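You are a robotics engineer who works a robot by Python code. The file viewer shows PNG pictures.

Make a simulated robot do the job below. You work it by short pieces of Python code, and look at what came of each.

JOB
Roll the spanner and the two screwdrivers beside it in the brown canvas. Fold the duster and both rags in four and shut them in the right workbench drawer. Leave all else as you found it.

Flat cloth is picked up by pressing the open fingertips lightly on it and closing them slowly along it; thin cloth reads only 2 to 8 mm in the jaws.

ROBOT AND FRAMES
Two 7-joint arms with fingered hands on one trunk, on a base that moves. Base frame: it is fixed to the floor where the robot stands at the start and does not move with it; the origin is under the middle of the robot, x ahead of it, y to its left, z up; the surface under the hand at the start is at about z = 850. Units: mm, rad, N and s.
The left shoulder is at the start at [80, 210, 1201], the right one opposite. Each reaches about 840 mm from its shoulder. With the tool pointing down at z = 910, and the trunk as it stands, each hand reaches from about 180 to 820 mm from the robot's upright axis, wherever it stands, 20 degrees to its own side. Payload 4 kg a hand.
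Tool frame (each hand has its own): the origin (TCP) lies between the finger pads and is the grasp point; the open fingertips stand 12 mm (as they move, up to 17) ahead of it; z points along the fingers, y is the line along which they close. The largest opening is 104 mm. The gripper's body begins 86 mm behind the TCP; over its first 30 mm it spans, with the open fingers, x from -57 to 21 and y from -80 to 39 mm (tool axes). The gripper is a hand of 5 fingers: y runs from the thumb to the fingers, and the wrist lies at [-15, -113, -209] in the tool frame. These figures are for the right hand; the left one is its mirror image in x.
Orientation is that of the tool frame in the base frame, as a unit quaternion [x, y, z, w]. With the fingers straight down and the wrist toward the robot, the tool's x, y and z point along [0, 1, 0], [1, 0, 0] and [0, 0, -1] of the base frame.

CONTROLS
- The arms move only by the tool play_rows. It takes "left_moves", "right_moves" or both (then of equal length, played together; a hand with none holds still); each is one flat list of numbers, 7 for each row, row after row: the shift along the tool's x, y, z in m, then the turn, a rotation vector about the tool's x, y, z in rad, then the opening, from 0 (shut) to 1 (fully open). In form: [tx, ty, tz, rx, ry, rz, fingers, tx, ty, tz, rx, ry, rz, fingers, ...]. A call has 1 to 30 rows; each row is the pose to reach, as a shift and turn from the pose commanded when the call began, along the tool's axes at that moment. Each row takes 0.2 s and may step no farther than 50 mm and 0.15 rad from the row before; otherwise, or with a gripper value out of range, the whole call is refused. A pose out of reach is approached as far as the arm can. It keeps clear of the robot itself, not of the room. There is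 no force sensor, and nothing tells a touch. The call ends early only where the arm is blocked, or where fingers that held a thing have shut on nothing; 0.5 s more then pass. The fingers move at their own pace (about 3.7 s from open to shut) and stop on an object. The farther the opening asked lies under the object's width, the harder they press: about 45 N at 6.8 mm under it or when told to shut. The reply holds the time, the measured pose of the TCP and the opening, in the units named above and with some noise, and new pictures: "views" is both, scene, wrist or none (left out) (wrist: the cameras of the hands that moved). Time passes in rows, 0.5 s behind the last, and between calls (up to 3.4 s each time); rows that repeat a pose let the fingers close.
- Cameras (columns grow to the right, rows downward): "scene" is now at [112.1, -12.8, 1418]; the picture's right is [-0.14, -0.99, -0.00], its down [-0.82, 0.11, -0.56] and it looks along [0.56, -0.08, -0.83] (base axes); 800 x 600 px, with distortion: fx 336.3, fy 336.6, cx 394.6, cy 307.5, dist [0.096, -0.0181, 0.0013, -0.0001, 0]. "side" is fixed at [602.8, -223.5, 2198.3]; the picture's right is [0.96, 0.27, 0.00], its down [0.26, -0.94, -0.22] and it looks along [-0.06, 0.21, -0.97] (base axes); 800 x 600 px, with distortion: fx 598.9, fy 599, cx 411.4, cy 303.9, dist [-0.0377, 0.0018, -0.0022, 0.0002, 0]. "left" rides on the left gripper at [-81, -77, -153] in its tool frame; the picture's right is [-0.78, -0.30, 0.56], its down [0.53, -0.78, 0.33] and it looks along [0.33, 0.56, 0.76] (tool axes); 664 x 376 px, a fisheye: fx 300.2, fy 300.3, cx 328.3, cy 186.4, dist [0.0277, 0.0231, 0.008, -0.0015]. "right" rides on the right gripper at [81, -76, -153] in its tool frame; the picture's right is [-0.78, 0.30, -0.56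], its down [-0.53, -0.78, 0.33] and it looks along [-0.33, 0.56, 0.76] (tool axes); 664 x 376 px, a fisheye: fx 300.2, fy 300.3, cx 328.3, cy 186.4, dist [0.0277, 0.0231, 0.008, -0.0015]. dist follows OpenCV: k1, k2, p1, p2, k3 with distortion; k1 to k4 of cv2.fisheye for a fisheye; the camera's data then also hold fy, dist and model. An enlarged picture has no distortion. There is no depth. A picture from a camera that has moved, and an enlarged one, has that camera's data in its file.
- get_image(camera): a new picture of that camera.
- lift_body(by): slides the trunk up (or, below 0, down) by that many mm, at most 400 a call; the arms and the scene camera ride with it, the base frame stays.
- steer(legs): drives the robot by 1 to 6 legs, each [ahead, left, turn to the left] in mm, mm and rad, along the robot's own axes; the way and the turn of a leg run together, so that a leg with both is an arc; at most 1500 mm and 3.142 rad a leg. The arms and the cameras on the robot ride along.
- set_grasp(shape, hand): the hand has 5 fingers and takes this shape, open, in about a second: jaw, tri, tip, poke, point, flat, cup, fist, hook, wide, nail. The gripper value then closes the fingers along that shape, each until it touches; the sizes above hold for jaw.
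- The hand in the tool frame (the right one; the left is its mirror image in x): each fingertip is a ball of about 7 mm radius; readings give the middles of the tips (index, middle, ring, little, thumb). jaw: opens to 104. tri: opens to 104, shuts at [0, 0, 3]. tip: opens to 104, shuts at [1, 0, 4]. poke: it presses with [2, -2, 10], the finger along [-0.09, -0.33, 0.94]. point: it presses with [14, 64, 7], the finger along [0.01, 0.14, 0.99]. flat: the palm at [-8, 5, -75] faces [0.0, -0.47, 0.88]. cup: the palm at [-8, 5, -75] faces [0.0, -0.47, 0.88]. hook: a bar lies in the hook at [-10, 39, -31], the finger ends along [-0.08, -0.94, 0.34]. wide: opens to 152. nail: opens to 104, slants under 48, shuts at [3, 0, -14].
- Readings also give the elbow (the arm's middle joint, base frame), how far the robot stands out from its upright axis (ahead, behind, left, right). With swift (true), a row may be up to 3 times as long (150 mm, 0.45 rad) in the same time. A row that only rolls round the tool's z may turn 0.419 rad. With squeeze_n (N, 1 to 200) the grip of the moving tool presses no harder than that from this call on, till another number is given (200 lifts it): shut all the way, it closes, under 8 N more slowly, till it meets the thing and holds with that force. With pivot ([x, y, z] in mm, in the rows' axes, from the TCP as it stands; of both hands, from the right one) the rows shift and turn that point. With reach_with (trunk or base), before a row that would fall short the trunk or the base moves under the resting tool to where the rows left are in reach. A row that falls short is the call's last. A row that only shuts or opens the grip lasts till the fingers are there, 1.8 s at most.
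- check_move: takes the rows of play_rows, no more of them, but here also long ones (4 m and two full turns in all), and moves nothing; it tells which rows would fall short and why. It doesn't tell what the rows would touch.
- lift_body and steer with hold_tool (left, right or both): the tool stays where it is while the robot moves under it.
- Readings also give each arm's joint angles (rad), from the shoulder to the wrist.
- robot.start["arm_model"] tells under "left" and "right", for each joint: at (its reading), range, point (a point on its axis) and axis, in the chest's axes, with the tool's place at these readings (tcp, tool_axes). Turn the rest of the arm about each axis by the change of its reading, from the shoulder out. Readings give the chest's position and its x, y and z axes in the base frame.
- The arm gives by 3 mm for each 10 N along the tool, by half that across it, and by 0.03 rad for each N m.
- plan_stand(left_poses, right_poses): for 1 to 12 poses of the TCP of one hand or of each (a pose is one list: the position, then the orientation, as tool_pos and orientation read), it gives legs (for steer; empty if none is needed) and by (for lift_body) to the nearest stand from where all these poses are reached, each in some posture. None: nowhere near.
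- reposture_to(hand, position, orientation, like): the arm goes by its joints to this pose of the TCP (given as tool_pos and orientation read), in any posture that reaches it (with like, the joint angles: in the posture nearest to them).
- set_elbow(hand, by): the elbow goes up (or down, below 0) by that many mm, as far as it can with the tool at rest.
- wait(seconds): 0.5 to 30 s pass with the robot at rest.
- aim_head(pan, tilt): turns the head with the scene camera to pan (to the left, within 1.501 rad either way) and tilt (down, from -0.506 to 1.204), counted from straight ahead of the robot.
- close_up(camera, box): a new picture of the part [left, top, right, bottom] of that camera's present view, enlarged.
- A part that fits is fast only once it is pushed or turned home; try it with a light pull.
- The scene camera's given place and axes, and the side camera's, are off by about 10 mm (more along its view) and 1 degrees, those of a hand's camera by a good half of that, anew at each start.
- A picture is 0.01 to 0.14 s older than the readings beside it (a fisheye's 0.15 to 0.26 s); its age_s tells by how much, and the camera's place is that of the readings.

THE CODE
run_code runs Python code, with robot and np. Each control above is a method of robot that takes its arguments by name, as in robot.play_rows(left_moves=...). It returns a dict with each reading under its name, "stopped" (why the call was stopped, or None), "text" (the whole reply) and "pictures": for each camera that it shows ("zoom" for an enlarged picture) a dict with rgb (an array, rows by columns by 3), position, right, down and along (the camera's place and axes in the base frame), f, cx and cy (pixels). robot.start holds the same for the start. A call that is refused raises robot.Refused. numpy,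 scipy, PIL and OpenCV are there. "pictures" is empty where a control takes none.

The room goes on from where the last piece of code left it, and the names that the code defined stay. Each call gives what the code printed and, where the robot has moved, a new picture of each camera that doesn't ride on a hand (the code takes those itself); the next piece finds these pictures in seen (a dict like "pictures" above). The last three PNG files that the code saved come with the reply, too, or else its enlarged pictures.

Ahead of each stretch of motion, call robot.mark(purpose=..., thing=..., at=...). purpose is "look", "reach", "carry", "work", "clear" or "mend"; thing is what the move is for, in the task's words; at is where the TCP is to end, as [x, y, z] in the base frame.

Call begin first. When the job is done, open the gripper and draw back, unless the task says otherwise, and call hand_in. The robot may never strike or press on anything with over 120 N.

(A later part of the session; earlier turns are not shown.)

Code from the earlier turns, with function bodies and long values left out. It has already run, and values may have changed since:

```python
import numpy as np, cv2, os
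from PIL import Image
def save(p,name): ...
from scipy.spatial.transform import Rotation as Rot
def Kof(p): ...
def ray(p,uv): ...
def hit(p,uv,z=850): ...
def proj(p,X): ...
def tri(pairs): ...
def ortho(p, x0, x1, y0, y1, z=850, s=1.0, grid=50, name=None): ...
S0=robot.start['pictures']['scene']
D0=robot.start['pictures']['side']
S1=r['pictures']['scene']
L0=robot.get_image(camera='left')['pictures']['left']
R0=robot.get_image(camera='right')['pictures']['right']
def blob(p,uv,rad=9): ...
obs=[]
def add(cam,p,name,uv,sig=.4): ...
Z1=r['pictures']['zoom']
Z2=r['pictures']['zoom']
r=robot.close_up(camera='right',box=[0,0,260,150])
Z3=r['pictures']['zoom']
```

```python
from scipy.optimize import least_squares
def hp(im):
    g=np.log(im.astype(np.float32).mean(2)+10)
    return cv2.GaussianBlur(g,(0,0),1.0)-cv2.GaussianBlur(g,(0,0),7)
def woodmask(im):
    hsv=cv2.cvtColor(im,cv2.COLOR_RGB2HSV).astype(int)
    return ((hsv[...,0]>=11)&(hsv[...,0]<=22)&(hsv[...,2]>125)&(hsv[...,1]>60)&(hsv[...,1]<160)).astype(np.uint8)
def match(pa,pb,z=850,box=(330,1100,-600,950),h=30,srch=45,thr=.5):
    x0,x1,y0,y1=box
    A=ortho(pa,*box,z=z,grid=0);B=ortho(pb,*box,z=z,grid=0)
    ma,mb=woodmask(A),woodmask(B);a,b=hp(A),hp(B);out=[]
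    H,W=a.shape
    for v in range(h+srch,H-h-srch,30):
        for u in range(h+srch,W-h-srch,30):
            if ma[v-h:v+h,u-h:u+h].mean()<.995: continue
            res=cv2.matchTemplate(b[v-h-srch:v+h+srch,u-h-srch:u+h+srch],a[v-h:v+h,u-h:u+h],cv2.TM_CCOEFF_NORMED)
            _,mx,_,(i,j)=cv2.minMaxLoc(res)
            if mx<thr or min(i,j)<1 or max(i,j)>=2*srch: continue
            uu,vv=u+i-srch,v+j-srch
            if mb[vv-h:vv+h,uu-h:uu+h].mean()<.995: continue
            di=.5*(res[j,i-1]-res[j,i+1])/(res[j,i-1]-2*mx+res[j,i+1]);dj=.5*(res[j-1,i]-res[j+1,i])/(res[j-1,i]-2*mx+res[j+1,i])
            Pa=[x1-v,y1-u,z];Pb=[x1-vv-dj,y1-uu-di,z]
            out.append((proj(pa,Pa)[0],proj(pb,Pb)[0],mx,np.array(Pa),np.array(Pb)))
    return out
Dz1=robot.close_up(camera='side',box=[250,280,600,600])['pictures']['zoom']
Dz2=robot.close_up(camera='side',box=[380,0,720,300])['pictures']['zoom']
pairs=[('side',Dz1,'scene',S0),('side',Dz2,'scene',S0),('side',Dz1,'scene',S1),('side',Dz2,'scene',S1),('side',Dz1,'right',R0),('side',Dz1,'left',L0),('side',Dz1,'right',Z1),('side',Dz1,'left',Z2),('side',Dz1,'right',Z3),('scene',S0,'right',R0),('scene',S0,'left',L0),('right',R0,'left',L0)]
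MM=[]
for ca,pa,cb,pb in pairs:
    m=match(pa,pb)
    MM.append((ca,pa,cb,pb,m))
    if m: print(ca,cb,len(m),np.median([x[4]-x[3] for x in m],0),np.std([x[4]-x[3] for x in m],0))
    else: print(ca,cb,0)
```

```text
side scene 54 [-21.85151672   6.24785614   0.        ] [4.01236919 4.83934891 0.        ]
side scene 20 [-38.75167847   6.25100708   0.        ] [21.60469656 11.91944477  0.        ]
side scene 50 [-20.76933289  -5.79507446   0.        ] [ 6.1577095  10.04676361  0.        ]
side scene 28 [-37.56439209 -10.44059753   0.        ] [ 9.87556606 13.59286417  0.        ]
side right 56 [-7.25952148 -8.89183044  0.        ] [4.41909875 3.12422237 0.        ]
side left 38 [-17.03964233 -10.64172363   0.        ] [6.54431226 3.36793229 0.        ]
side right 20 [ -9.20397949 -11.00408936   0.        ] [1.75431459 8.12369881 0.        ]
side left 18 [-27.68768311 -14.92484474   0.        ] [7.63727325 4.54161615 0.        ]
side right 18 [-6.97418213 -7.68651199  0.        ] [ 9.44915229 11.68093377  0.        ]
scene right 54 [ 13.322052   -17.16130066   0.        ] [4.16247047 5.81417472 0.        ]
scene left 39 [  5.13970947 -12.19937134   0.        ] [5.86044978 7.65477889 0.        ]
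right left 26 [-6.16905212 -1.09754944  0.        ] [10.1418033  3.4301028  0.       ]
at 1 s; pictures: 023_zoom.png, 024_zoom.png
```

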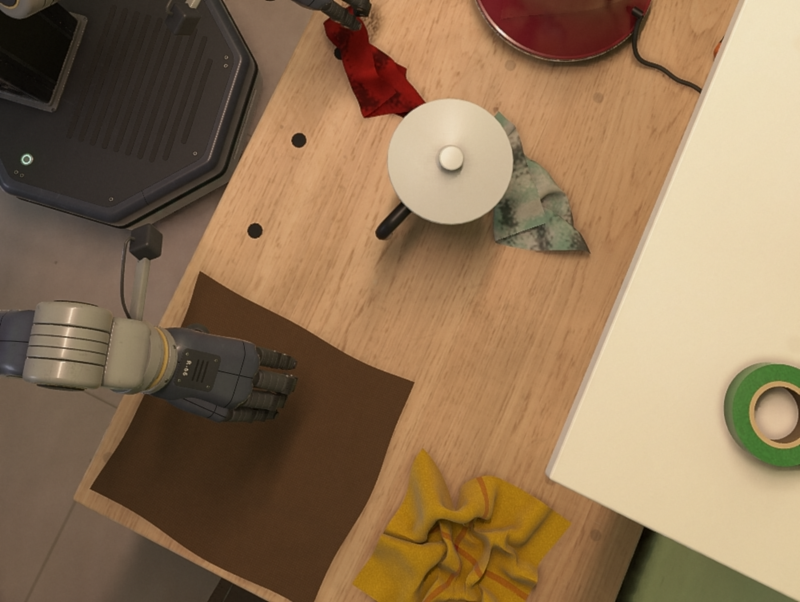

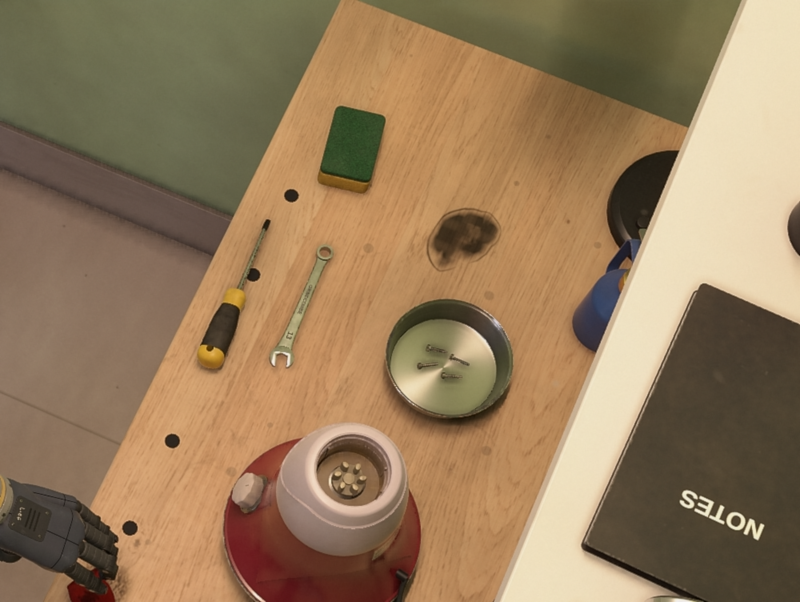

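```python
CAMS=['scene','side','left','right']
CAL={c:np.zeros(6) for c in CAMS}
def fix(p,c,cal=None):
    k=(CAL if cal is None else cal)[c]
    R=np.stack([p['right'],p['down'],p['along']],1)
    q=dict(p);R2=R@Rot.from_rotvec(k[:3]).as_matrix()
    q['right'],q['down'],q['along']=R2.T
    q['position']=np.array(p['position'])+R@k[3:]
    return q
def hitx(p,uv,z):
    d=ray(p,uv); o=np.array(p['position']); return o+d*((z-o[2])/d[:,2])[:,None]
def unpack(x): return {c:x[6*i:6*i+6]*np.array([.01,.01,.01,1,1,1]) for i,c in enumerate(CAMS)},x[24]
EXTRA=[]  # (cam,p,uv,X,sig_px)
obs=[o for o in obs if not(o[2]=='h3' or (o[2]=='h4' and o[1] is S0))]
def resid(x,split=False):
    cal,z=unpack(x);out=[]
    for ca,pa,cb,pb,m in MM:
        if not m: continue
        A=hitx(fix(pa,ca,cal),[t[0] for t in m],z);B=hitx(fix(pb,cb,cal),[t[1] for t in m],z)
        out.append((A-B)[:,:2].ravel()/1.5)
    for n in set(o[2] for o in obs):
        P=np.array([hitx(fix(o[1],o[0],cal),o[3],z)[0] for o in obs if o[2]==n])
        out.append((P-P.mean(0))[:,:2].ravel()/.4)
    for c,p,uv,X,s in EXTRA:
        out.append((proj(fix(p,c,cal),X)[0]-uv)/s)
    data=np.concatenate(out)
    pri=[]
    for c in CAMS:
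        k=cal[c];s=1 if c in('scene','side') else .55
        pri+=list(k[:3]/(0.0175*s*.7))+list(k[3:]/(np.array([6,6,10])*s))
    pri.append((z-850)/8)
    if split: return data,np.array(pri)
    return np.concatenate([data/(1+data**2)**.25*1.0,pri])
x=np.zeros(25);x[24]=850
def solve():
    global x,CAL,ZB
    sol=least_squares(resid,x,diff_step=None,x_scale=1.0);x=sol.x
    CAL,ZB=unpack(x)
    d,p=resid(x,True)
    cov=np.linalg.inv(sol.jac.T@sol.jac)
    print('z',ZB,np.sqrt(cov[24,24]),'med',np.median(np.abs(d)),'pri',p.round(1))
    for c in CAMS: print(c,np.degrees(CAL[c][:3]).round(2),CAL[c][3:].round(1))
solve()
for it in range(2):
    for i,(ca,pa,cb,pb,m) in enumerate(MM):
        MM[i]=(ca,pa,cb,pb,match(fix(pa,ca),fix(pb,cb),z=ZB,srch=6,thr=.5))
    print([len(m[4]) for m in MM])
    solve()
for o in obs: print(o[0],o[2],hit(fix(o[1],o[0]),o[3],ZB))
```

```text
z 857.9357118707105 3.8402521145485813 med 0.20064901884327924 pri [ 0.   1.4  1.3 -0.1 -1.6  0.9 -0.2 -1.  -0.4 -1.3  0.1  1.7  0.1 -0.
 -0.5 -1.7  0.7 -1.9  0.1 -0.1 -0.7 -1.5  0.7 -0.2  1. ]
scene [0.03 1.   0.91] [-0.7 -9.4  8.8]
side [-0.17 -0.69 -0.31] [-7.8  0.7 17.4]
left [ 0.06 -0.01 -0.2 ] [ -5.7   2.2 -10.6]
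right [ 0.04 -0.04 -0.28] [-5.   2.4 -1.3]
[48, 22, 35, 75, 54, 28, 16, 10, 12, 47, 33, 20]
z 849.3329412339516 3.801919617373711 med 0.14049516864623496 pri [ 0.1  1.4  1.3 -0.  -1.6  0.9 -0.3 -0.9 -0.4 -0.5  0.5  0.5  0.3  0.1
 -0.5 -1.2  0.  -1.   0.2 -0.2 -0.7 -0.6  0.8  1.1 -0.1]
scene [0.08 1.01 0.93] [-0.  -9.6  9.3]
side [-0.21 -0.62 -0.31] [-2.8  3.1  4.5]
left [ 0.13  0.04 -0.21] [-4.1  0.1 -5.5]
right [ 0.06 -0.07 -0.25] [-2.   2.6  5.8]
[47, 22, 38, 84, 57, 28, 16, 9, 16, 49, 32, 21]
z 849.535429584153 3.8006212073533625 med 0.12285737054572601 pri [ 0.1  1.4  1.3 -0.  -1.6  0.9 -0.3 -0.9 -0.5 -0.3  0.6  0.5  0.1 -0.2
 -0.5 -1.1 -0.1 -1.1  0.1 -0.1 -0.7 -0.7  0.7  1.  -0.1]
scene [0.07 1.   0.92] [-0.1 -9.5  9.1]
side [-0.19 -0.67 -0.32] [-1.9  3.4  4.9]
left [ 0.03 -0.07 -0.18] [-3.6 -0.3 -6. ]
right [ 0.04 -0.04 -0.28] [-2.4  2.5  5.5]
scene h0 [[ 430.  -199.3  849.5]]
scene h1 [[448.6 -80.2 849.5]]
scene h0 [[ 430.  -199.6  849.5]]
scene h1 [[448.7 -80.8 849.5]]
scene h4 [[504.6 276.  849.5]]
scene h7 [[560.4 633.1 849.5]]
side h0 [[ 429.5 -198.6  849.5]]
side h1 [[448.1 -79.8 849.5]]
side h4 [[504.  276.7 849.5]]
side h7 [[559.9 633.6 849.5]]
left h0 [[ 429.9 -199.3  849.5]]
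left h1 [[448.7 -80.4 849.5]]
right h0 [[ 430.  -199.1  849.5]]
right h1 [[448.7 -80.3 849.5]]
at 1 s; pictures: none, as the robot has not moved
```

```python
TH=-np.arctan2(130.2,832.7);print(TH)
RB=Rot.from_euler('z',TH).as_matrix()
def W(P): return np.array(P,float)@RB.T   # bench->world
def Bn(P): return np.array(P,float)@RB    # world->bench
def bfix(p,c):
    q=fix(p,c)
    for k in('position','right','down','along'): q[k]=Bn(q[k])
    return q
def qR(q): return Rot.from_quat(q).as_matrix()
def tips(r,h):
    return np.array(r[h+'_tool_pos'])+np.array(r[h+'_fingertips'])@qR(r[h+'_orientation']).T
def draw(p,P,name=None,rad=None,col=(0,255,0)):
    im=p['rgb'].copy()
    for X in np.array(P).reshape(-1,3):
        u=proj(p,X)[0]
        rr=3 if rad is None else rad*p['f']/np.linalg.norm(X-p['position'])
        cv2.circle(im,(int(u[0]*16),int(u[1]*16)),int(rr*16),col,1,cv2.LINE_AA,4)
    if name: Image.fromarray(im).save(name)
    return im
st=robot.start
def zoom_at(cam,p,X,size):
    u=proj(fix(p,cam),X)[0];H,Wd=p['rgb'].shape[:2]
    w=size;h=size*(.75 if cam in('scene','side') else 1)
    l=min(max(u[0]-w/2,0),Wd-w);t=min(max(u[1]-h/2,0),H-h)
    return robot.close_up(camera=cam,box=[int(l),int(t),int(l+w),int(t+h)])['pictures']['zoom']
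ims=[]
for h,p in(('right',R0),('left',L0)):
    T=tips(st,h);row=[]
    for i in(0,4):
        z=zoom_at(h,p,T[i],110);row.append(cv2.resize(draw(fix(z,h),T,rad=7),(500,500)))
    ims.append(np.hstack(row))
Image.fromarray(np.vstack(ims)).save('a.png')
z=zoom_at('side',D0,tips(st,'right')[0],133);draw(fix(z,'side'),tips(st,'right'),'b.png',rad=7)
ortho(bfix(D0,'side'),350,1100,-550,1100,s=.8,grid=100,name='c.png');
```

```text
-0.15510297914759924
at 1 s; pictures: a.png, b.png, c.png
```

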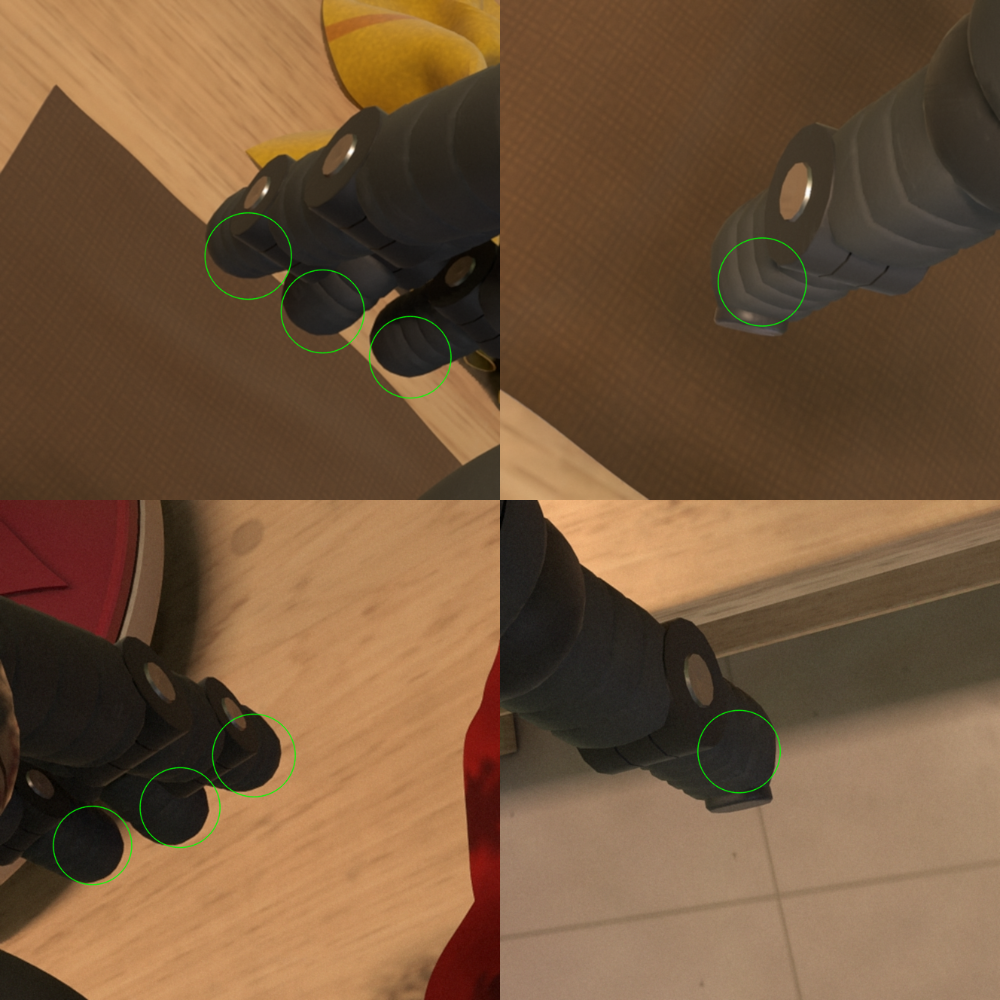

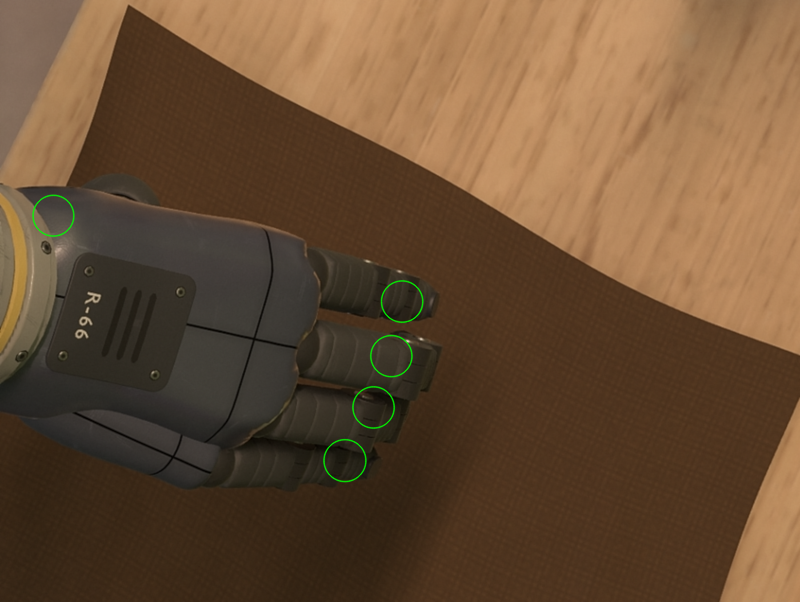

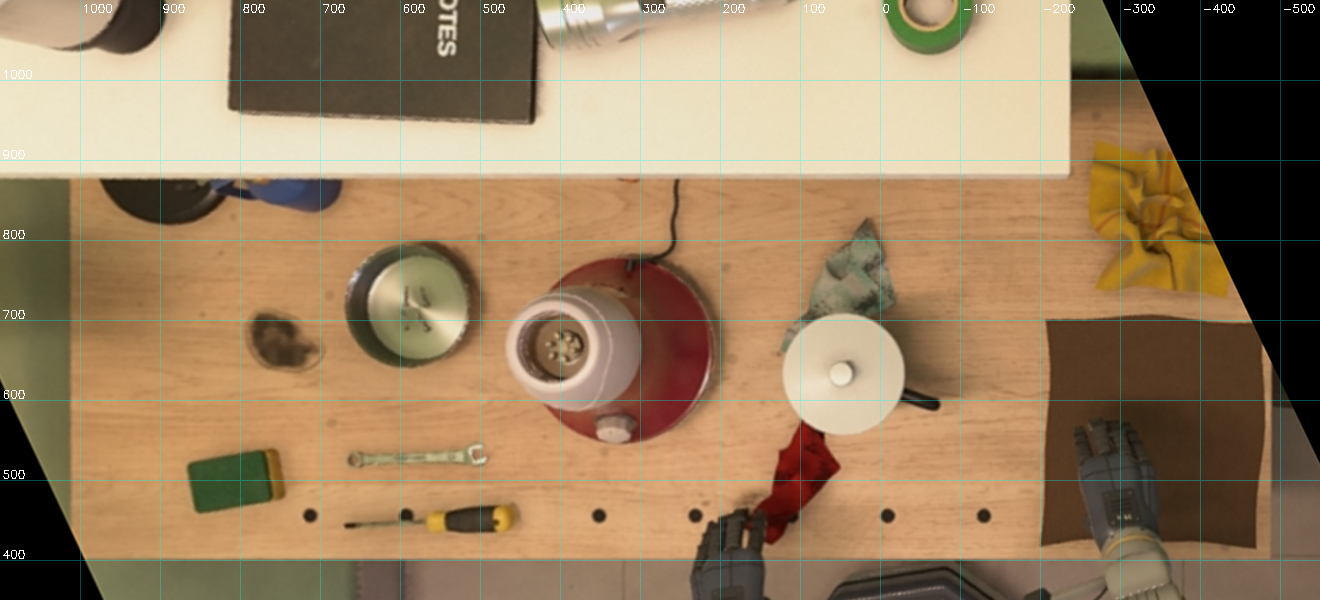

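```python
import time
for h,p,pts in(('right',R0,[(250,235),(325,292),(413,334)]),('left',L0,[(238,250),(168,303),(85,343)])):
    T=tips(st,h);z=zoom_at(h,p,T[0],110);k=z['rgb'].shape[0]/500
    for i,uv in enumerate(pts): EXTRA.append((h,z,np.array(uv)*k,T[i],7))
solve()
for o in obs[:7]: print(o[0],o[2],Bn(hit(fix(o[1],o[0]),o[3],ZB)).round(1))
s0,s1,d0=bfix(S0,'scene'),bfix(S1,'scene'),bfix(D0,'side')
print('mixer top',tri([(s0,(204,148)),(s1,(478,233)),(d0,(528,234))]))
print('jar knob',tri([(s0,(384,181)),(s1,(638,324)),(d0,(452,366))]))
print('legs',hit(s0,[(130,450),(160,447),(495,445),(512,445)],0),hit(s1,[(297,421)],0))
print('shelf corner',tri([(s0,(117,428)),(s1,(294,392))]))
print('orange end',hit(s0,[(283,185),(277,185)],866),hit(s1,[(512,274)],866),hit(bfix(Z2,'left'),[(93,158),(40,186)],866))
print('wall',hit(s0,[(400,164),(572,163)],850))
AM=st['arm_model']
def fk(h,q):
    m=AM[h];R=np.eye(3);t=np.zeros(3);pts=[];axs=[]
    for i in range(7):
        p=np.array(m['point'][i]);a=np.array(m['axis'][i]);a=a/np.linalg.norm(a)
        pw=R@p+t;aw=R@a;pts.append(pw);axs.append(aw)
        Ri=Rot.from_rotvec(aw*(q[i]-m['at'][i])).as_matrix()
        R=Ri@R;t=Ri@(t-pw)+pw
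    return R@np.array(m['tcp'])+t,R@np.array(m['tool_axes']).T,np.array(pts),np.array(axs)
print(fk('left',AM['left']['at'])[:2])
```

```text
z 849.0549606342569 2.32490251151372 med 0.1255245854297679 pri [ 0.1  1.6  1.5 -0.  -1.4  1.  -0.2 -1.  -0.2 -0.5  0.9  0.8  0.3  0.
 -0.1 -0.6  0.2 -1.2 -0.2 -0.  -0.3 -0.9  1.6  0.9 -0.1]
scene [0.04 1.13 1.08] [-0.  -8.1  9.6]
side [-0.16 -0.71 -0.11] [-3.1  5.3  7.9]
left [ 0.12  0.01 -0.02] [-1.9  0.7 -6.4]
right [-0.07 -0.   -0.13] [-3.1  5.2  5.2]
scene h0 [[ 453.4 -131.7  849.1]]
scene h1 [[453.8 -11.4 849.1]]
scene h0 [[ 453.5 -132.1  849.1]]
scene h1 [[454.  -12.1 849.1]]
scene h4 [[455.4 348.3 849.1]]
scene h7 [[456.6 709.1 849.1]]
side h0 [[ 452.8 -131.2  849.1]]
mixer top (array([ 658.8,  306.1, 1094.4]), [1.6, 1.9, 0.9])
jar knob (array([ 630.1,   17.4, 1057.7]), [0.7, 0.7, 0.9])
legs [[ 449.8  992.6    0. ]
 [ 455.8  889.4    0. ]
 [ 440.8 -397.3    0. ]
 [ 441.7 -463.1    0. ]] [[445.6 911.2   0. ]]
shelf corner (array([414.1, 766.8, 408.5]), [0.4, 0.4])
orange end [[882.2 282.7 866. ]
 [881.8 297.6 866. ]] [[894.1 288.  866. ]] [[878.9 296.4 866. ]
 [902.7 368.7 866. ]]
wall [[1001.6  -19.1  850. ]
 [ 992.6 -492.5  850. ]]
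(array([ 421. ,   54.1, -215.2]), array([[ 4.0e-04,  1.0e+00,  1.9e-03],
       [ 1.0e+00, -3.0e-04, -1.8e-03],
       [-1.8e-03,  1.9e-03, -1.0e+00]]))
at 1 s; pictures: 030_zoom.png, 031_zoom.png
```

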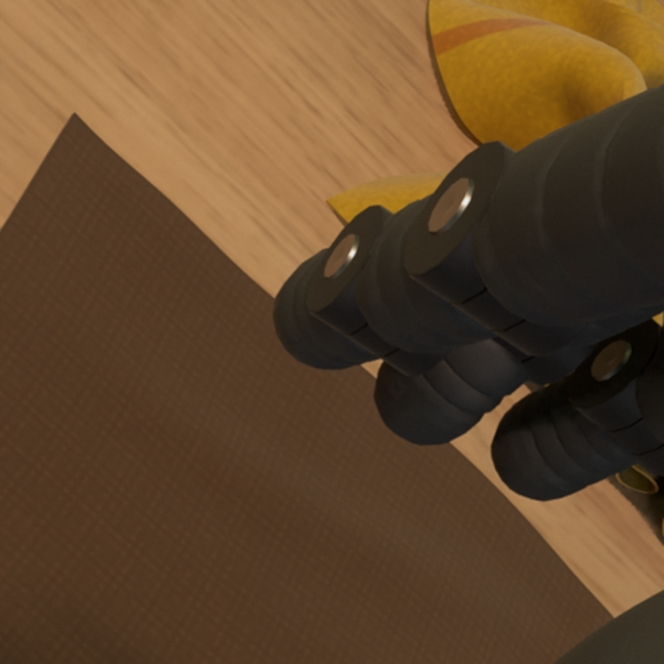

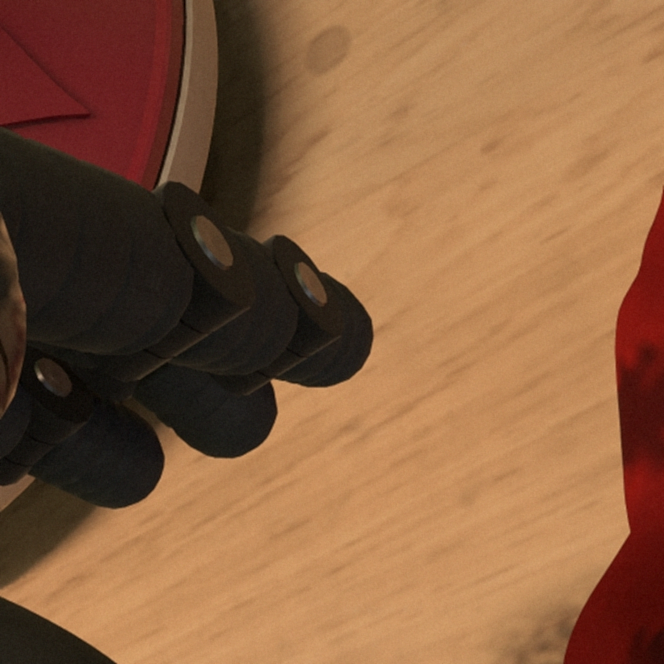

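```python
def Rz(a): return Rot.from_euler('z',a,degrees=True).as_matrix()
R_DOWN=np.array([[0,1,0],[1,0,0],[0,0,-1.]]).T
def ori(yaw=0,pitch=0,roll=0):
    # bench frame. yaw about z (deg), pitch>0: fingers tilt forward (along tool y), roll>0: fingers tilt along tool +x
    return Rz(yaw)@R_DOWN@Rot.from_euler('x',-pitch,degrees=True).as_matrix()@Rot.from_euler('y',roll,degrees=True).as_matrix()
def ik(h,P,R,q0,it=80,qn=None):
    q=np.array(q0,float);lo,hi=np.array(AM[h]['range']).T;lo=lo+.05;hi=hi-.05
    for k in range(it):
        p,Rr,pts,axs=fk(h,q)
        e=np.concatenate([(P-p)/300,Rot.from_matrix(R@Rr.T).as_rotvec()])
        if np.linalg.norm(e)<1e-4: break
        J=np.vstack([np.cross(axs,p-pts).T/300,axs.T])
        w=np.ones(7)
        for _ in range(2):
            Jw=J*w;dq=w*(Jw.T@np.linalg.solve(Jw@Jw.T+1e-3*np.eye(6),e))
            w[((q<=lo)&(dq<0))|((q>=hi)&(dq>0))]=0
        dq*=min(1,.3/(np.abs(dq).max()+1e-9));q=np.clip(q+dq,lo,hi)
    return q,np.linalg.norm(e)
def chest(stand):
    a0,b0,hd,z=stand;return np.array([a0,b0,z]),Rz(hd)
def sols(h,P,R,stand,n=14,seed=0):
    c,Rc=chest(stand);Pl=Rc.T@(np.array(P)-c);Rl=Rc.T@R
    rs=np.random.RandomState(seed);lo,hi=np.array(AM[h]['range']).T;out=[]
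    for k in range(n):
        q0=np.clip(np.array(AM[h]['at'])+rs.randn(7)*(.7 if k else 0),lo,hi)
        q,e=ik(h,Pl,Rl,q0)
        if e<2e-3:
            pts=fk(h,q)[2]@Rc.T+c
            out.append((round(float(np.minimum(q-lo,hi-q).min()),2),q.round(2),pts[3].round(),pts[5].round()))
    return sorted(out,key=lambda t:-t[0])
z=robot.close_up(camera='side',box=[430,85,563,195])['pictures']['zoom']
ortho(bfix(z,'side'),420,560,440,690,z=866,s=4,grid=20,name='a.png');ortho(bfix(z,'side'),420,560,440,690,z=853,s=4,grid=20,name='b.png')
t=time.time()
for stand in[(100,400,0,1200),(60,380,30,1200),(60,380,30,1350),(60,330,45,1350),(60,330,45,1450),(0,330,45,1350)]:
    s=sols('right',[450,510,866],ori(180),stand);print(stand,len(s),s[:1])
    s=sols('left',[528,570,866],ori(0),stand,n=5);print('   L',len(s),s[:1])
print(time.time()-t)
```

```text
(100, 400, 0, 1200) 6 [(0.32, array([-0.26,  1.29, -1.54,  0.89,  1.93, -1.69, -2.  ]), array([ 462.,  245., 1117.]), array([ 563.,  525., 1075.]))]
   L 5 [(0.48, array([-1.19,  1.37,  2.02,  2.08, -0.53, -1.01, -1.26]), array([ 272.,  331., 1149.]), array([ 415.,  585., 1075.]))]
(60, 380, 30, 1200) 10 [(0.61, array([ 0.43,  1.5 , -1.94,  1.29,  2.26, -1.38, -1.95]), array([ 532.,  248., 1187.]), array([ 563.,  525., 1075.]))]
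   L 5 [(0.7, array([-1.16,  0.68,  0.91,  1.5 , -0.34, -1.3 , -0.33]), array([157., 482., 960.]), array([ 415.,  585., 1075.]))]
(60, 380, 30, 1350) 10 [(0.55, array([ 0.37,  0.97, -1.64,  0.93,  1.7 , -1.46, -2.09]), array([ 480.,  257., 1182.]), array([ 563.,  525., 1075.]))]
   L 5 [(0.68, array([-1.19,  0.54,  1.05,  1.16, -0.26, -0.85, -0.35]), array([ 127.,  498., 1088.]), array([ 415.,  585., 1075.]))]
(60, 330, 45, 1350) 10 [(0.52, array([ 0.67,  0.88, -1.57,  1.05,  1.56, -1.49, -2.  ]), array([ 494.,  245., 1159.]), array([ 563.,  525., 1075.]))]
   L 5 [(0.82, array([-1.04,  0.69,  0.84,  0.86, -0.21, -0.8 , -0.49]), array([ 138.,  474., 1111.]), array([ 415.,  585., 1075.]))]
(60, 330, 45, 1450) 10 [(0.57, array([ 0.43,  0.73, -1.36,  0.61,  1.45, -1.38, -2.28]), array([ 454.,  288., 1224.]), array([ 563.,  525., 1075.]))]
   L 5 [(0.27, array([-0.83,  0.78,  0.91,  0.3 , -0.33, -0.38, -0.57]), array([ 167.,  510., 1228.]), array([ 415.,  585., 1075.]))]
(0, 330, 45, 1350) 10 [(0.46, array([ 0.58,  0.95, -1.5 ,  0.8 ,  1.62, -1.54, -2.18]), array([ 445.,  267., 1176.]), array([ 563.,  525., 1075.]))]
   L 5 [(0.36, array([-0.85,  0.94,  0.85,  0.39, -0.45, -0.61, -0.4 ]), array([ 139.,  504., 1163.]), array([ 415.,  585., 1075.]))]
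0.8056752681732178
at 1 s; pictures: a.png, b.png
```

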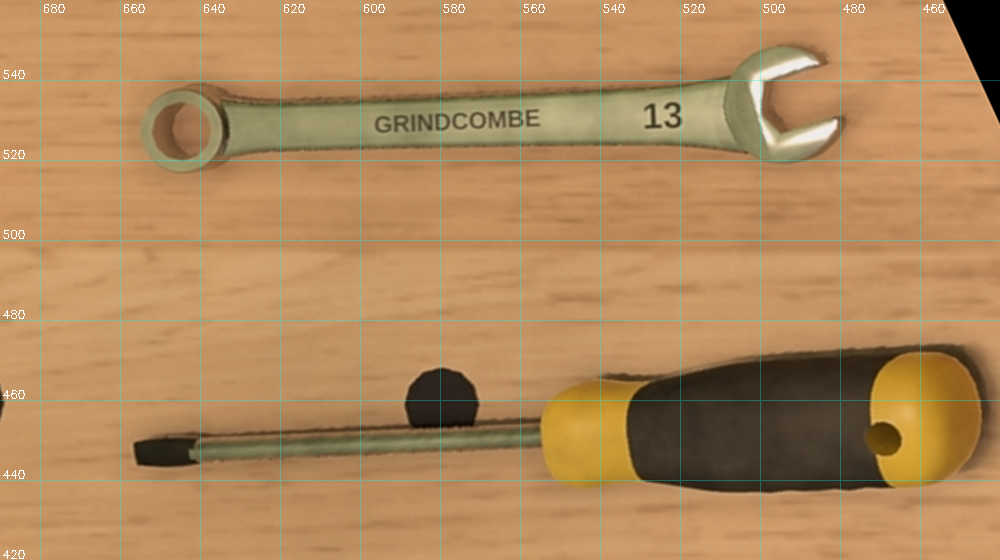

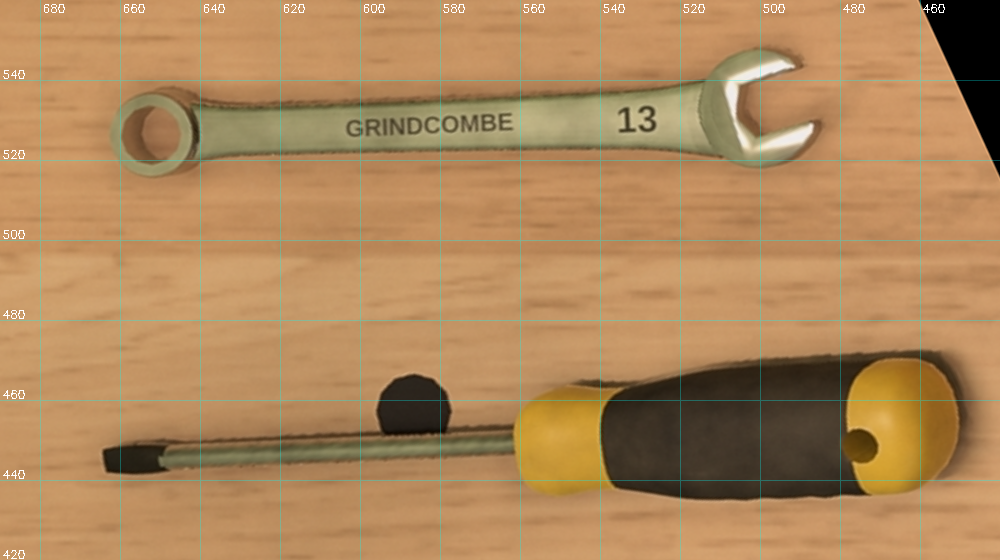

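```python
from scipy.interpolate import CubicHermiteSpline, PchipInterpolator
HS=('left','right')
LAST=r if 'left_tool_pos' in r else st
def angles(R,near=None):
    M=R@R_DOWN.T   # = Rz(yaw) * (R_DOWN Rx(-p) Ry(r) R_DOWN^T) = Rz(yaw) Ry(-p) Rx(r)
    y,p,ro=Rot.from_matrix(M).as_euler('ZYX',degrees=True)
    if near is not None: y+=360*np.round((near-y)/360)
    return [y,-p,ro]
assert np.allclose(angles(ori(20,10,-7)),[20,10,-7])
def meas(h,r=None):
    r=r or LAST
    near=CMD[h][3] if h in CMD else None
    return np.array(list(Bn(r[h+'_tool_pos']))+angles(RB.T@qR(r[h+'_orientation']),near)+[r[h+'_grip_width']])
CMD={}
def sync(*hs):
    for h in hs or HS:
        m=meas(h);g=CMD[h][6] if h in CMD else 104;CMD[h]=m;CMD[h][6]=g
def stand(r=None):
    r=r or LAST;x_,y_,hd=r['robot x, y, heading'];c=Bn(r['chest position'])
    return (c[0],c[1],np.degrees(hd-TH),c[2])
def btips(h,r=None): return Bn(tips(r or LAST,h))
np.set_printoptions(suppress=True,linewidth=170,precision=2)
def show(r=None):
    r=r or LAST
    print('t',r['t'],'stopped',r['stopped'],'stand',np.round(stand(r),1))
    for h in HS: print(' ',h,'cmd',CMD[h].round(1),'meas',meas(h,r).round(1),'elb',Bn(r[h+'_elbow']).round(),'q',np.round(r[h+'_joint angles'],2))
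def curve(s0,wps):
    T=[0];S=[np.array(s0,float)]
    for n,s in wps:
        s=[S[-1][i] if v is None else v for i,v in enumerate(list(s)+[None]*(7-len(s)))]
        T.append(T[-1]+n);S.append(np.array(s,float))
    T=np.array(T,float);S=np.array(S)
    if len(T)>2: D=PchipInterpolator(T,S).derivative()(T)
    else: D=np.zeros_like(S)
    D[0]=.5*(S[1]-S[0])/(T[1]-T[0]);D[-1]=.15*(S[-1]-S[-2])/(T[-1]-T[-2])
    tt=np.arange(1,T[-1]+1);out=CubicHermiteSpline(T,S,D)(tt);out[:,6]=np.interp(tt,T,S[:,6])
    return out
GMAX={'left':104.,'right':104.}
def torows(h,s0,S,chk=True):
    R0=ori(*s0[3:6]);rows=[];pp,Rp=s0[:3],R0
    for s in S:
        R=ori(*s[3:6]);dp=np.linalg.norm(s[:3]-pp);dr=Rot.from_matrix(Rp.T@R).magnitude()
        if chk: assert dp<49.5 and dr<.149,('step',h,dp,dr,s)
        pp,Rp=s[:3],R
        rows+=list(R0.T@(s[:3]-s0[:3])/1000)+list(Rot.from_matrix(R0.T@R).as_rotvec())+[float(np.clip(s[6]/GMAX[h],0,1))]
    return [float(v) for v in rows]
def build(left,right):
    C={h:(w if isinstance(w,np.ndarray) else curve(CMD[h],w)) for h,w in(('left',left),('right',right)) if w is not None}
    n=max(len(c) for c in C.values())
    for h in C: C[h]=np.vstack([C[h]]+[C[h][-1:]]*(n-len(C[h])))
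    return C,n
def check(left=None,right=None):
    C,n=build(left,right);idx=np.unique(np.linspace(0,n-1,min(n,30)).round().astype(int))
    for h in C: torows(h,CMD[h],C[h])
    print(n,'rows',robot.check_move(**{h+'_moves':torows(h,CMD[h],C[h][idx],False) for h in C})['text'])
PIC={}
def go(left=None,right=None,views=None,**kw):
    global LAST
    C,n=build(left,right)
    for h in C: torows(h,CMD[h],C[h])
    k=int(np.ceil(n/30));cuts=np.linspace(0,n,k+1).round().astype(int)
    for i,j in zip(cuts[:-1],cuts[1:]):
        a={h+'_moves':torows(h,CMD[h],C[h][i:j]) for h in C}
        if views and j==n: a['views']=views
        LAST=robot.play_rows(**a,**kw)
        for h in C: CMD[h]=C[h][j-1].copy()
        extra=[l for l in LAST['text'].split('\n') if not any(l.startswith(k_) for k_ in('t:','left_','right_','trunk travel','robot x','stands out','chest','head pan'))]
        if extra: print(extra)
        if LAST['stopped']:
            print('STOPPED',LAST['stopped']);show();raise RuntimeError('stopped')
    for c,p in LAST['pictures'].items(): PIC[c]=bfix(p,c)
    show();return LAST
def mark(purpose,thing,P): robot.mark(purpose=purpose,thing=thing,at=[float(v) for v in W(P[:3]).round(1)])
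def pic(c):
    p=robot.get_image(camera=c)['pictures'][c];PIC[c]=bfix(p,c);return PIC[c]
def zoomP(c,pts,pad=10):
    p=pic(c);u=proj(p,pts);H,Wd=p['rgb'].shape[:2]
    l,t=u.min(0)-pad;rr,b=u.max(0)+pad
    box=[int(max(l,0)),int(max(t,0)),int(min(rr,Wd)),int(min(b,H))]
    return bfix(robot.close_up(camera=c,box=box)['pictures']['zoom'],c)
def top(c,a0,a1,b0,b1,z=850,s=None,grid=50,name=None):
    p=zoomP(c,[[a,b,z] for a in(a0,(a0+a1)/2,a1) for b in(b0,(b0+b1)/2,b1)],4)
    s=s or min(1000/(b1-b0),900/(a1-a0))
    ortho(p,a0,a1,b0,b1,z=z,s=s,grid=grid,name=name);return p
def drive(a0,b0,hd,**kw):
    global LAST
    c=stand();th=np.radians(hd-c[2]);d=(Rz(c[2]).T@np.array([a0-c[0],b0-c[1],0]))[:2]
    if ARC and abs(th)>1e-3:
        V=np.array([[np.sin(th),-(1-np.cos(th))],[1-np.cos(th),np.sin(th)]])/th;d=np.linalg.solve(V,d)
    LAST=robot.steer(legs=[[float(d[0]),float(d[1]),float(th)]],**kw);sync();show();print(LAST['text'][-300:])
def lift(by,**kw):
    global LAST
    LAST=robot.lift_body(by=by,**kw);sync();show()
ARC=True
rr=robot.get_image(camera='scene');print(rr.keys())
LAST=st;sync();show()
check(left=[(10,[450,300,1000,0,0,0])])
```

```text
dict_keys(['stopped', 'text', 'taken', 'pictures'])
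t 0.0 stopped None stand [   2.5   -1.3    8.8 1200.6]
  left cmd [411.8 116.3 983.9   8.9  -0.1   0.1 104. ] meas [411.8 116.3 983.9   8.9  -0.1   0.1 103.7] elb [105.  27. 978.] q [-1.35  0.77  0.97  2.08 -0.8  -1.7  -0.15]
  right cmd [ 508.6 -253.6 1002.3    8.8   -0.     0.2  104. ] meas [ 508.6 -253.6 1002.3    8.8   -0.     0.2  103.7] elb [ 214. -396. 1002.] q [ 1.18  0.89 -0.92  1.97  0.81 -1.69  0.23]
10 rows every row is in reach
left fingertips at the last pose, as now bent (base frame): [[546.0, 213.0, 997.0], [550.0, 230.0, 996.0], [553.0, 246.0, 1000.0], [553.0, 262.0, 1019.0], [432.0, 237.0, 998.0]]
at 1 s; pictures: scene, side
```

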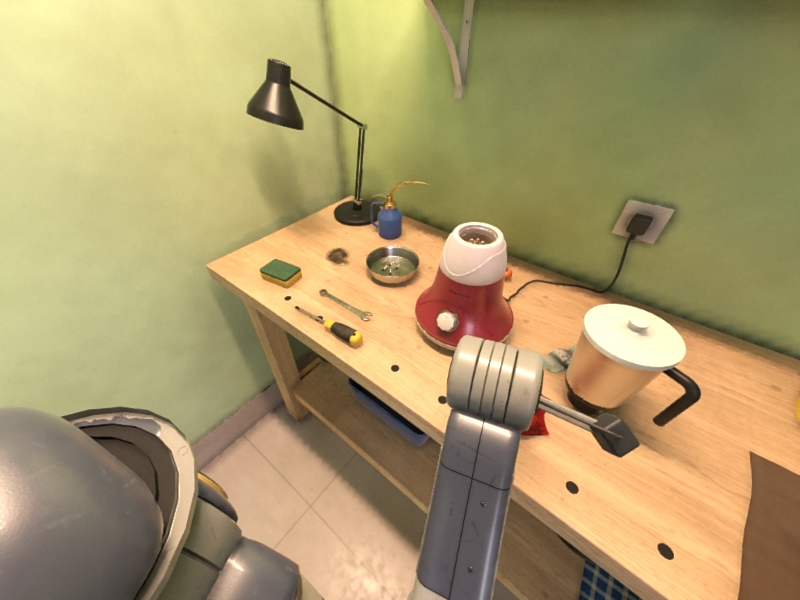

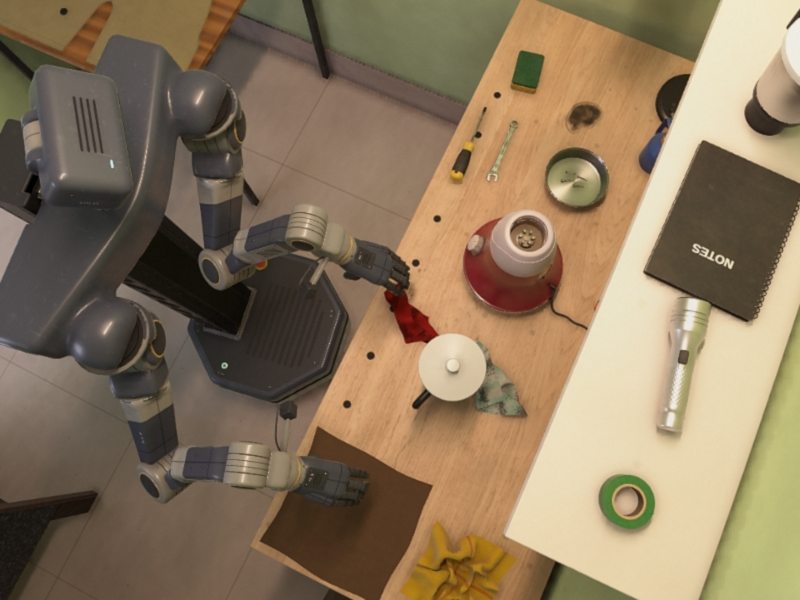

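```python
def hitplane(p,uv,axis,val):
    d=ray(p,uv);o=np.array(p['position']);return (o+d*((val-o[axis])/d[:,axis])[:,None]).round(1)
print(hitplane(s1,[(460,97),(470,0),(645,225)],0,1003))
mark('reach','spanner',[403,636,1134])
lift(150)
drive(60,380,30)
r=robot.aim_head(pan=-0.2,tilt=0.95);LAST=r
print(btips('right').round())
```

```text
[[1003.   574.4 1223.7]
 [1003.   578.8 1394.6]
 [1003.    75.5 1035.6]]
t 3.8 stopped None stand [   2.8   -1.5    8.8 1350.8]
  left cmd [ 412.1  116.2 1133.1    8.9   -0.2    0.1  104. ] meas [ 412.1  116.2 1133.1    8.9   -0.2    0.1  103.7] elb [ 105.   28. 1128.] q [-1.35  0.77  0.97  2.08 -0.8  -1.7  -0.15]
  right cmd [ 508.9 -254.3 1151.9    8.8   -0.1    0.2  104. ] meas [ 508.9 -254.3 1151.9    8.8   -0.1    0.2  103.7] elb [ 213. -396. 1152.] q [ 1.19  0.88 -0.92  1.96  0.81 -1.69  0.23]
t 6.8 stopped None stand [  61.   393.    29.5 1350.8]
  left cmd [ 402.3  647.7 1133.3   29.6   -0.2    0.   104. ] meas [ 402.3  647.7 1133.3   29.6   -0.2    0.   103.7] elb [ 148.  454. 1128.] q [-1.35  0.77  0.97  2.08 -0.8  -1.7  -0.15]
  right cmd [ 623.5  335.7 1152.    29.5   -0.1    0.1  104. ] meas [ 623.5  335.7 1152.    29.5   -0.1    0.1  103.7] elb [ 397.   96. 1152.] q [ 1.18  0.89 -0.92  1.97  0.8  -1.69  0.23]
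.0, 1152.0]
trunk travel left (down, up): [-726.0, 114.0]
robot x, y, heading: [118.0, 379.1, 0.359]
stands out: [540.0, 270.0, 290.0, 500.0]
chest position: [121.0, 378.9, 1350.8]
chest axes: [[0.9357, 0.3528, -0.0025], [-0.3528, 0.9357, 0.0004], [0.0025, 0.0005, 1.0]]
head pan, tilt: [0.55, 0.752]
[[ 671.  368. 1149.]
 [ 681.  354. 1147.]
 [ 688.  339. 1152.]
 [ 694.  324. 1171.]
 [ 572.  305. 1150.]]
at 8 s; pictures: scene, side
```

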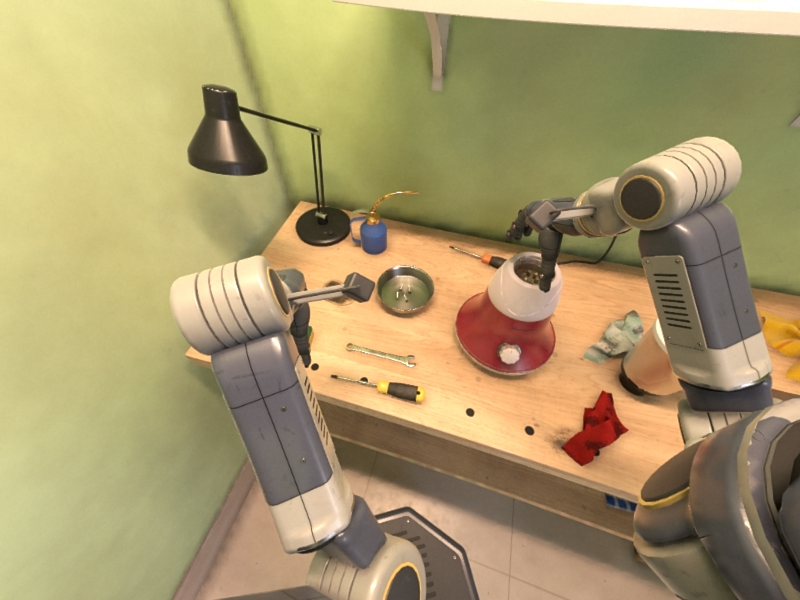

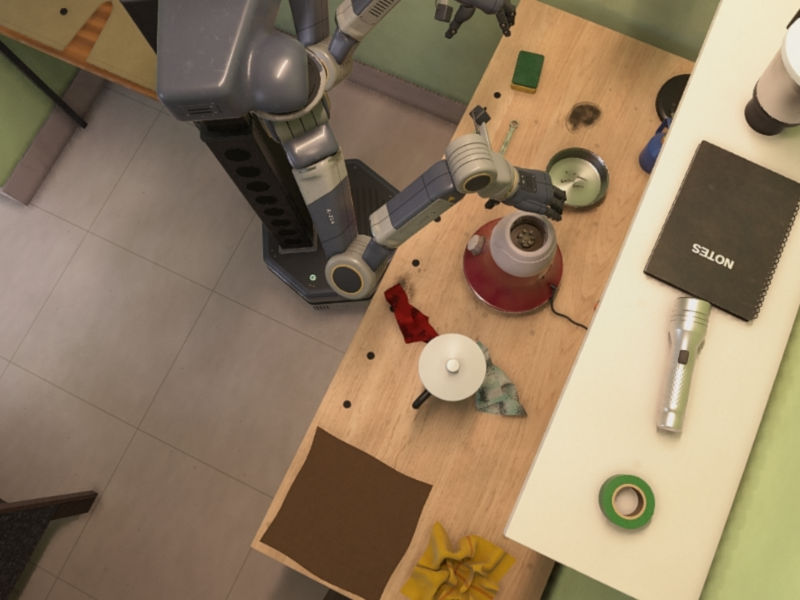

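```python
s2=pic('scene')
print('holes',hit(s2,[blob(s2,(470,412),7),blob(s2,(529,430),7),blob(s2,(315,367),6)]))
print('lamp head top',tri([(s1,(279,62)),(s2,(219,88))]),'rim',tri([(s1,(275,118)),(s2,(228,163))]))
print('spout',tri([(s1,(428,183)),(s2,(417,192)),(s0,(111,103))]))
for zs in(1400,1450,1500): print(zs,hit(s2,[(500,19),(700,32)],zs),hit(d0,[(505,535),(600,300)],zs))
Zo=zoomP('scene',[[860,280,850],[980,520,850]],15);save(Zo,'a.png')
Zr=zoomP('right',[[860,280,850],[980,520,850]],25);save(Zr,'b.png')
top('scene',420,560,440,690,z=853,s=4,grid=20,name='c.png');
```

```text
holes [[454.8 348.5 850. ]
 [454.5 228.2 850. ]
 [458.7 715.5 850. ]]
lamp head top (array([ 722.3,  909.7, 1292.4]), [0.1, 0.1]) rim (array([ 677.7,  915.3, 1184.9]), [2.4, 2.4])
spout (array([ 908.9,  590.8, 1033.2]), [1.8, 0.4, 1.4])
1400 [[ 802.3  468.9 1400. ]
 [ 798.   228.6 1400. ]] [[ 776.7 -194.5 1400. ]
 [ 775.1  137.  1400. ]]
1450 [[ 614.9  458.9 1450. ]
 [ 611.8  290.6 1450. ]] [[ 767.3 -190.6 1450. ]
 [ 765.8  119.9 1450. ]]
1500 [[ 427.4  448.8 1500. ]
 [ 425.6  352.5 1500. ]] [[ 757.9 -186.6 1500. ]
 [ 756.5  102.9 1500. ]]
at 8 s; pictures: a.png, b.png, c.png
```

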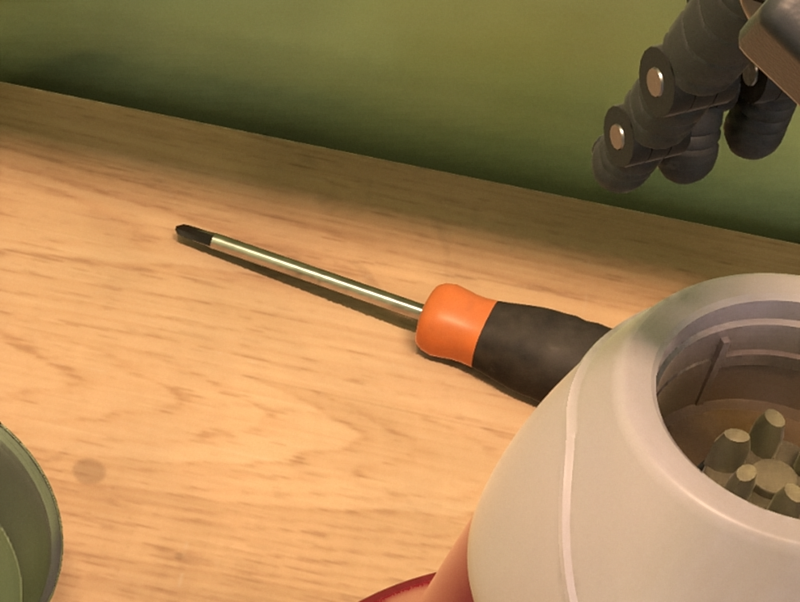

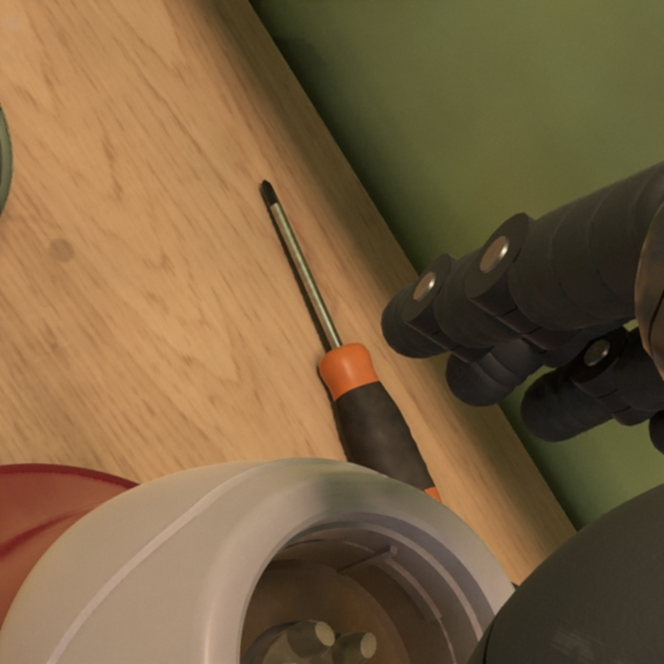

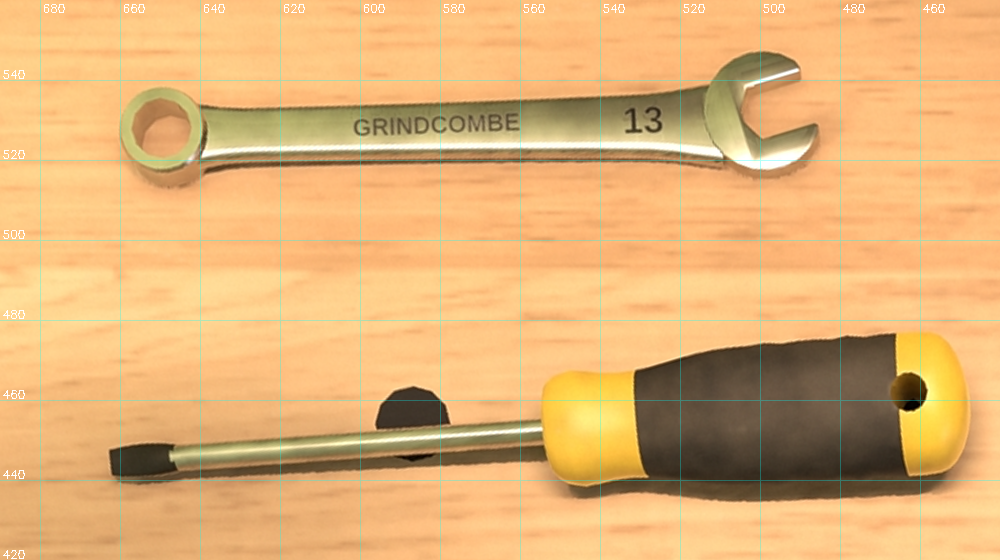

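```python
print('orange tip',tri([(Zo,(178,232)),(Zr,(265,183))]),'neck',tri([(Zo,(425,316)),(Zr,(337,347))]))
mark('reach','spanner',[528,570,860])
LAST=robot.set_grasp(shape='nail',hand='left');print(LAST['left_fingertips'],LAST['left_grip_width'])
wl=[(8,[490,600,990,12,0,0,60]),(7,[528,571,895,1.5,0,0,24])]
check(left=wl)
go(left=wl)
print(LAST['left_fingertips'],btips('left'))
z=zoomP('left',[[500,520,850],[560,520,850],[500,620,850],[560,620,850],[528,571,920]],15)
draw(z,btips('left'),'a.png',rad=7)
ortho(z,470,590,490,660,z=853,s=5,grid=10,name='b.png');
```

```text
orange tip (array([935.2, 485.4, 846.6]), [0.7, 0.7]) neck (array([902.1, 386.5, 862.2]), [1.3, 1.3])
[[-0.3, 57.6, 2.6], [8.8, -3.2, -43.7], [24.9, -6.5, -50.2], [36.7, -8.6, -55.6], [0.2, -59.2, 1.9]] 103.7
15 rows every row is in reach
left fingertips at the last pose, as now bent (base frame): [[666.0, 475.0, 893.0], [606.0, 491.0, 939.0], [605.0, 508.0, 946.0], [604.0, 520.0, 952.0], [550.0, 490.0, 894.0]]
["left joints allow a turn about the tool's z of: [1.745, -1.745]"]
t 12.7 stopped None stand [  61.3  391.5   29.3 1350.4]
  left cmd [528.  571.  895.    1.5   0.    0.   24. ] meas [527.8 570.5 895.    1.6  -0.1   0.2  24.6] elb [ 122.  504. 1089.] q [-1.25  0.54  1.03  1.27 -0.31 -0.94 -0.26]
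  right cmd [ 623.5  335.7 1152.    29.5   -0.1    0.1  104. ] meas [ 623.4  334.5 1152.1   29.4   -0.1    0.2  103.7] elb [ 398.   97. 1152.] q [ 1.18  0.89 -0.92  1.97  0.81 -1.69  0.24]
[[-3.2, 17.1, -15.3], [8.6, -4.4, -48.5], [24.9, -7.4, -56.0], [36.2, -8.1, -62.1], [-3.1, -19.5, -15.4]] [[545.02 567.7  910.26]
 [523.26 578.76 943.54]
 [519.82 594.94 951.12]
 [518.82 606.19 957.26]
 [508.43 566.78 910.42]]
at 13 s; pictures: scene, side, a.png, b.png
```

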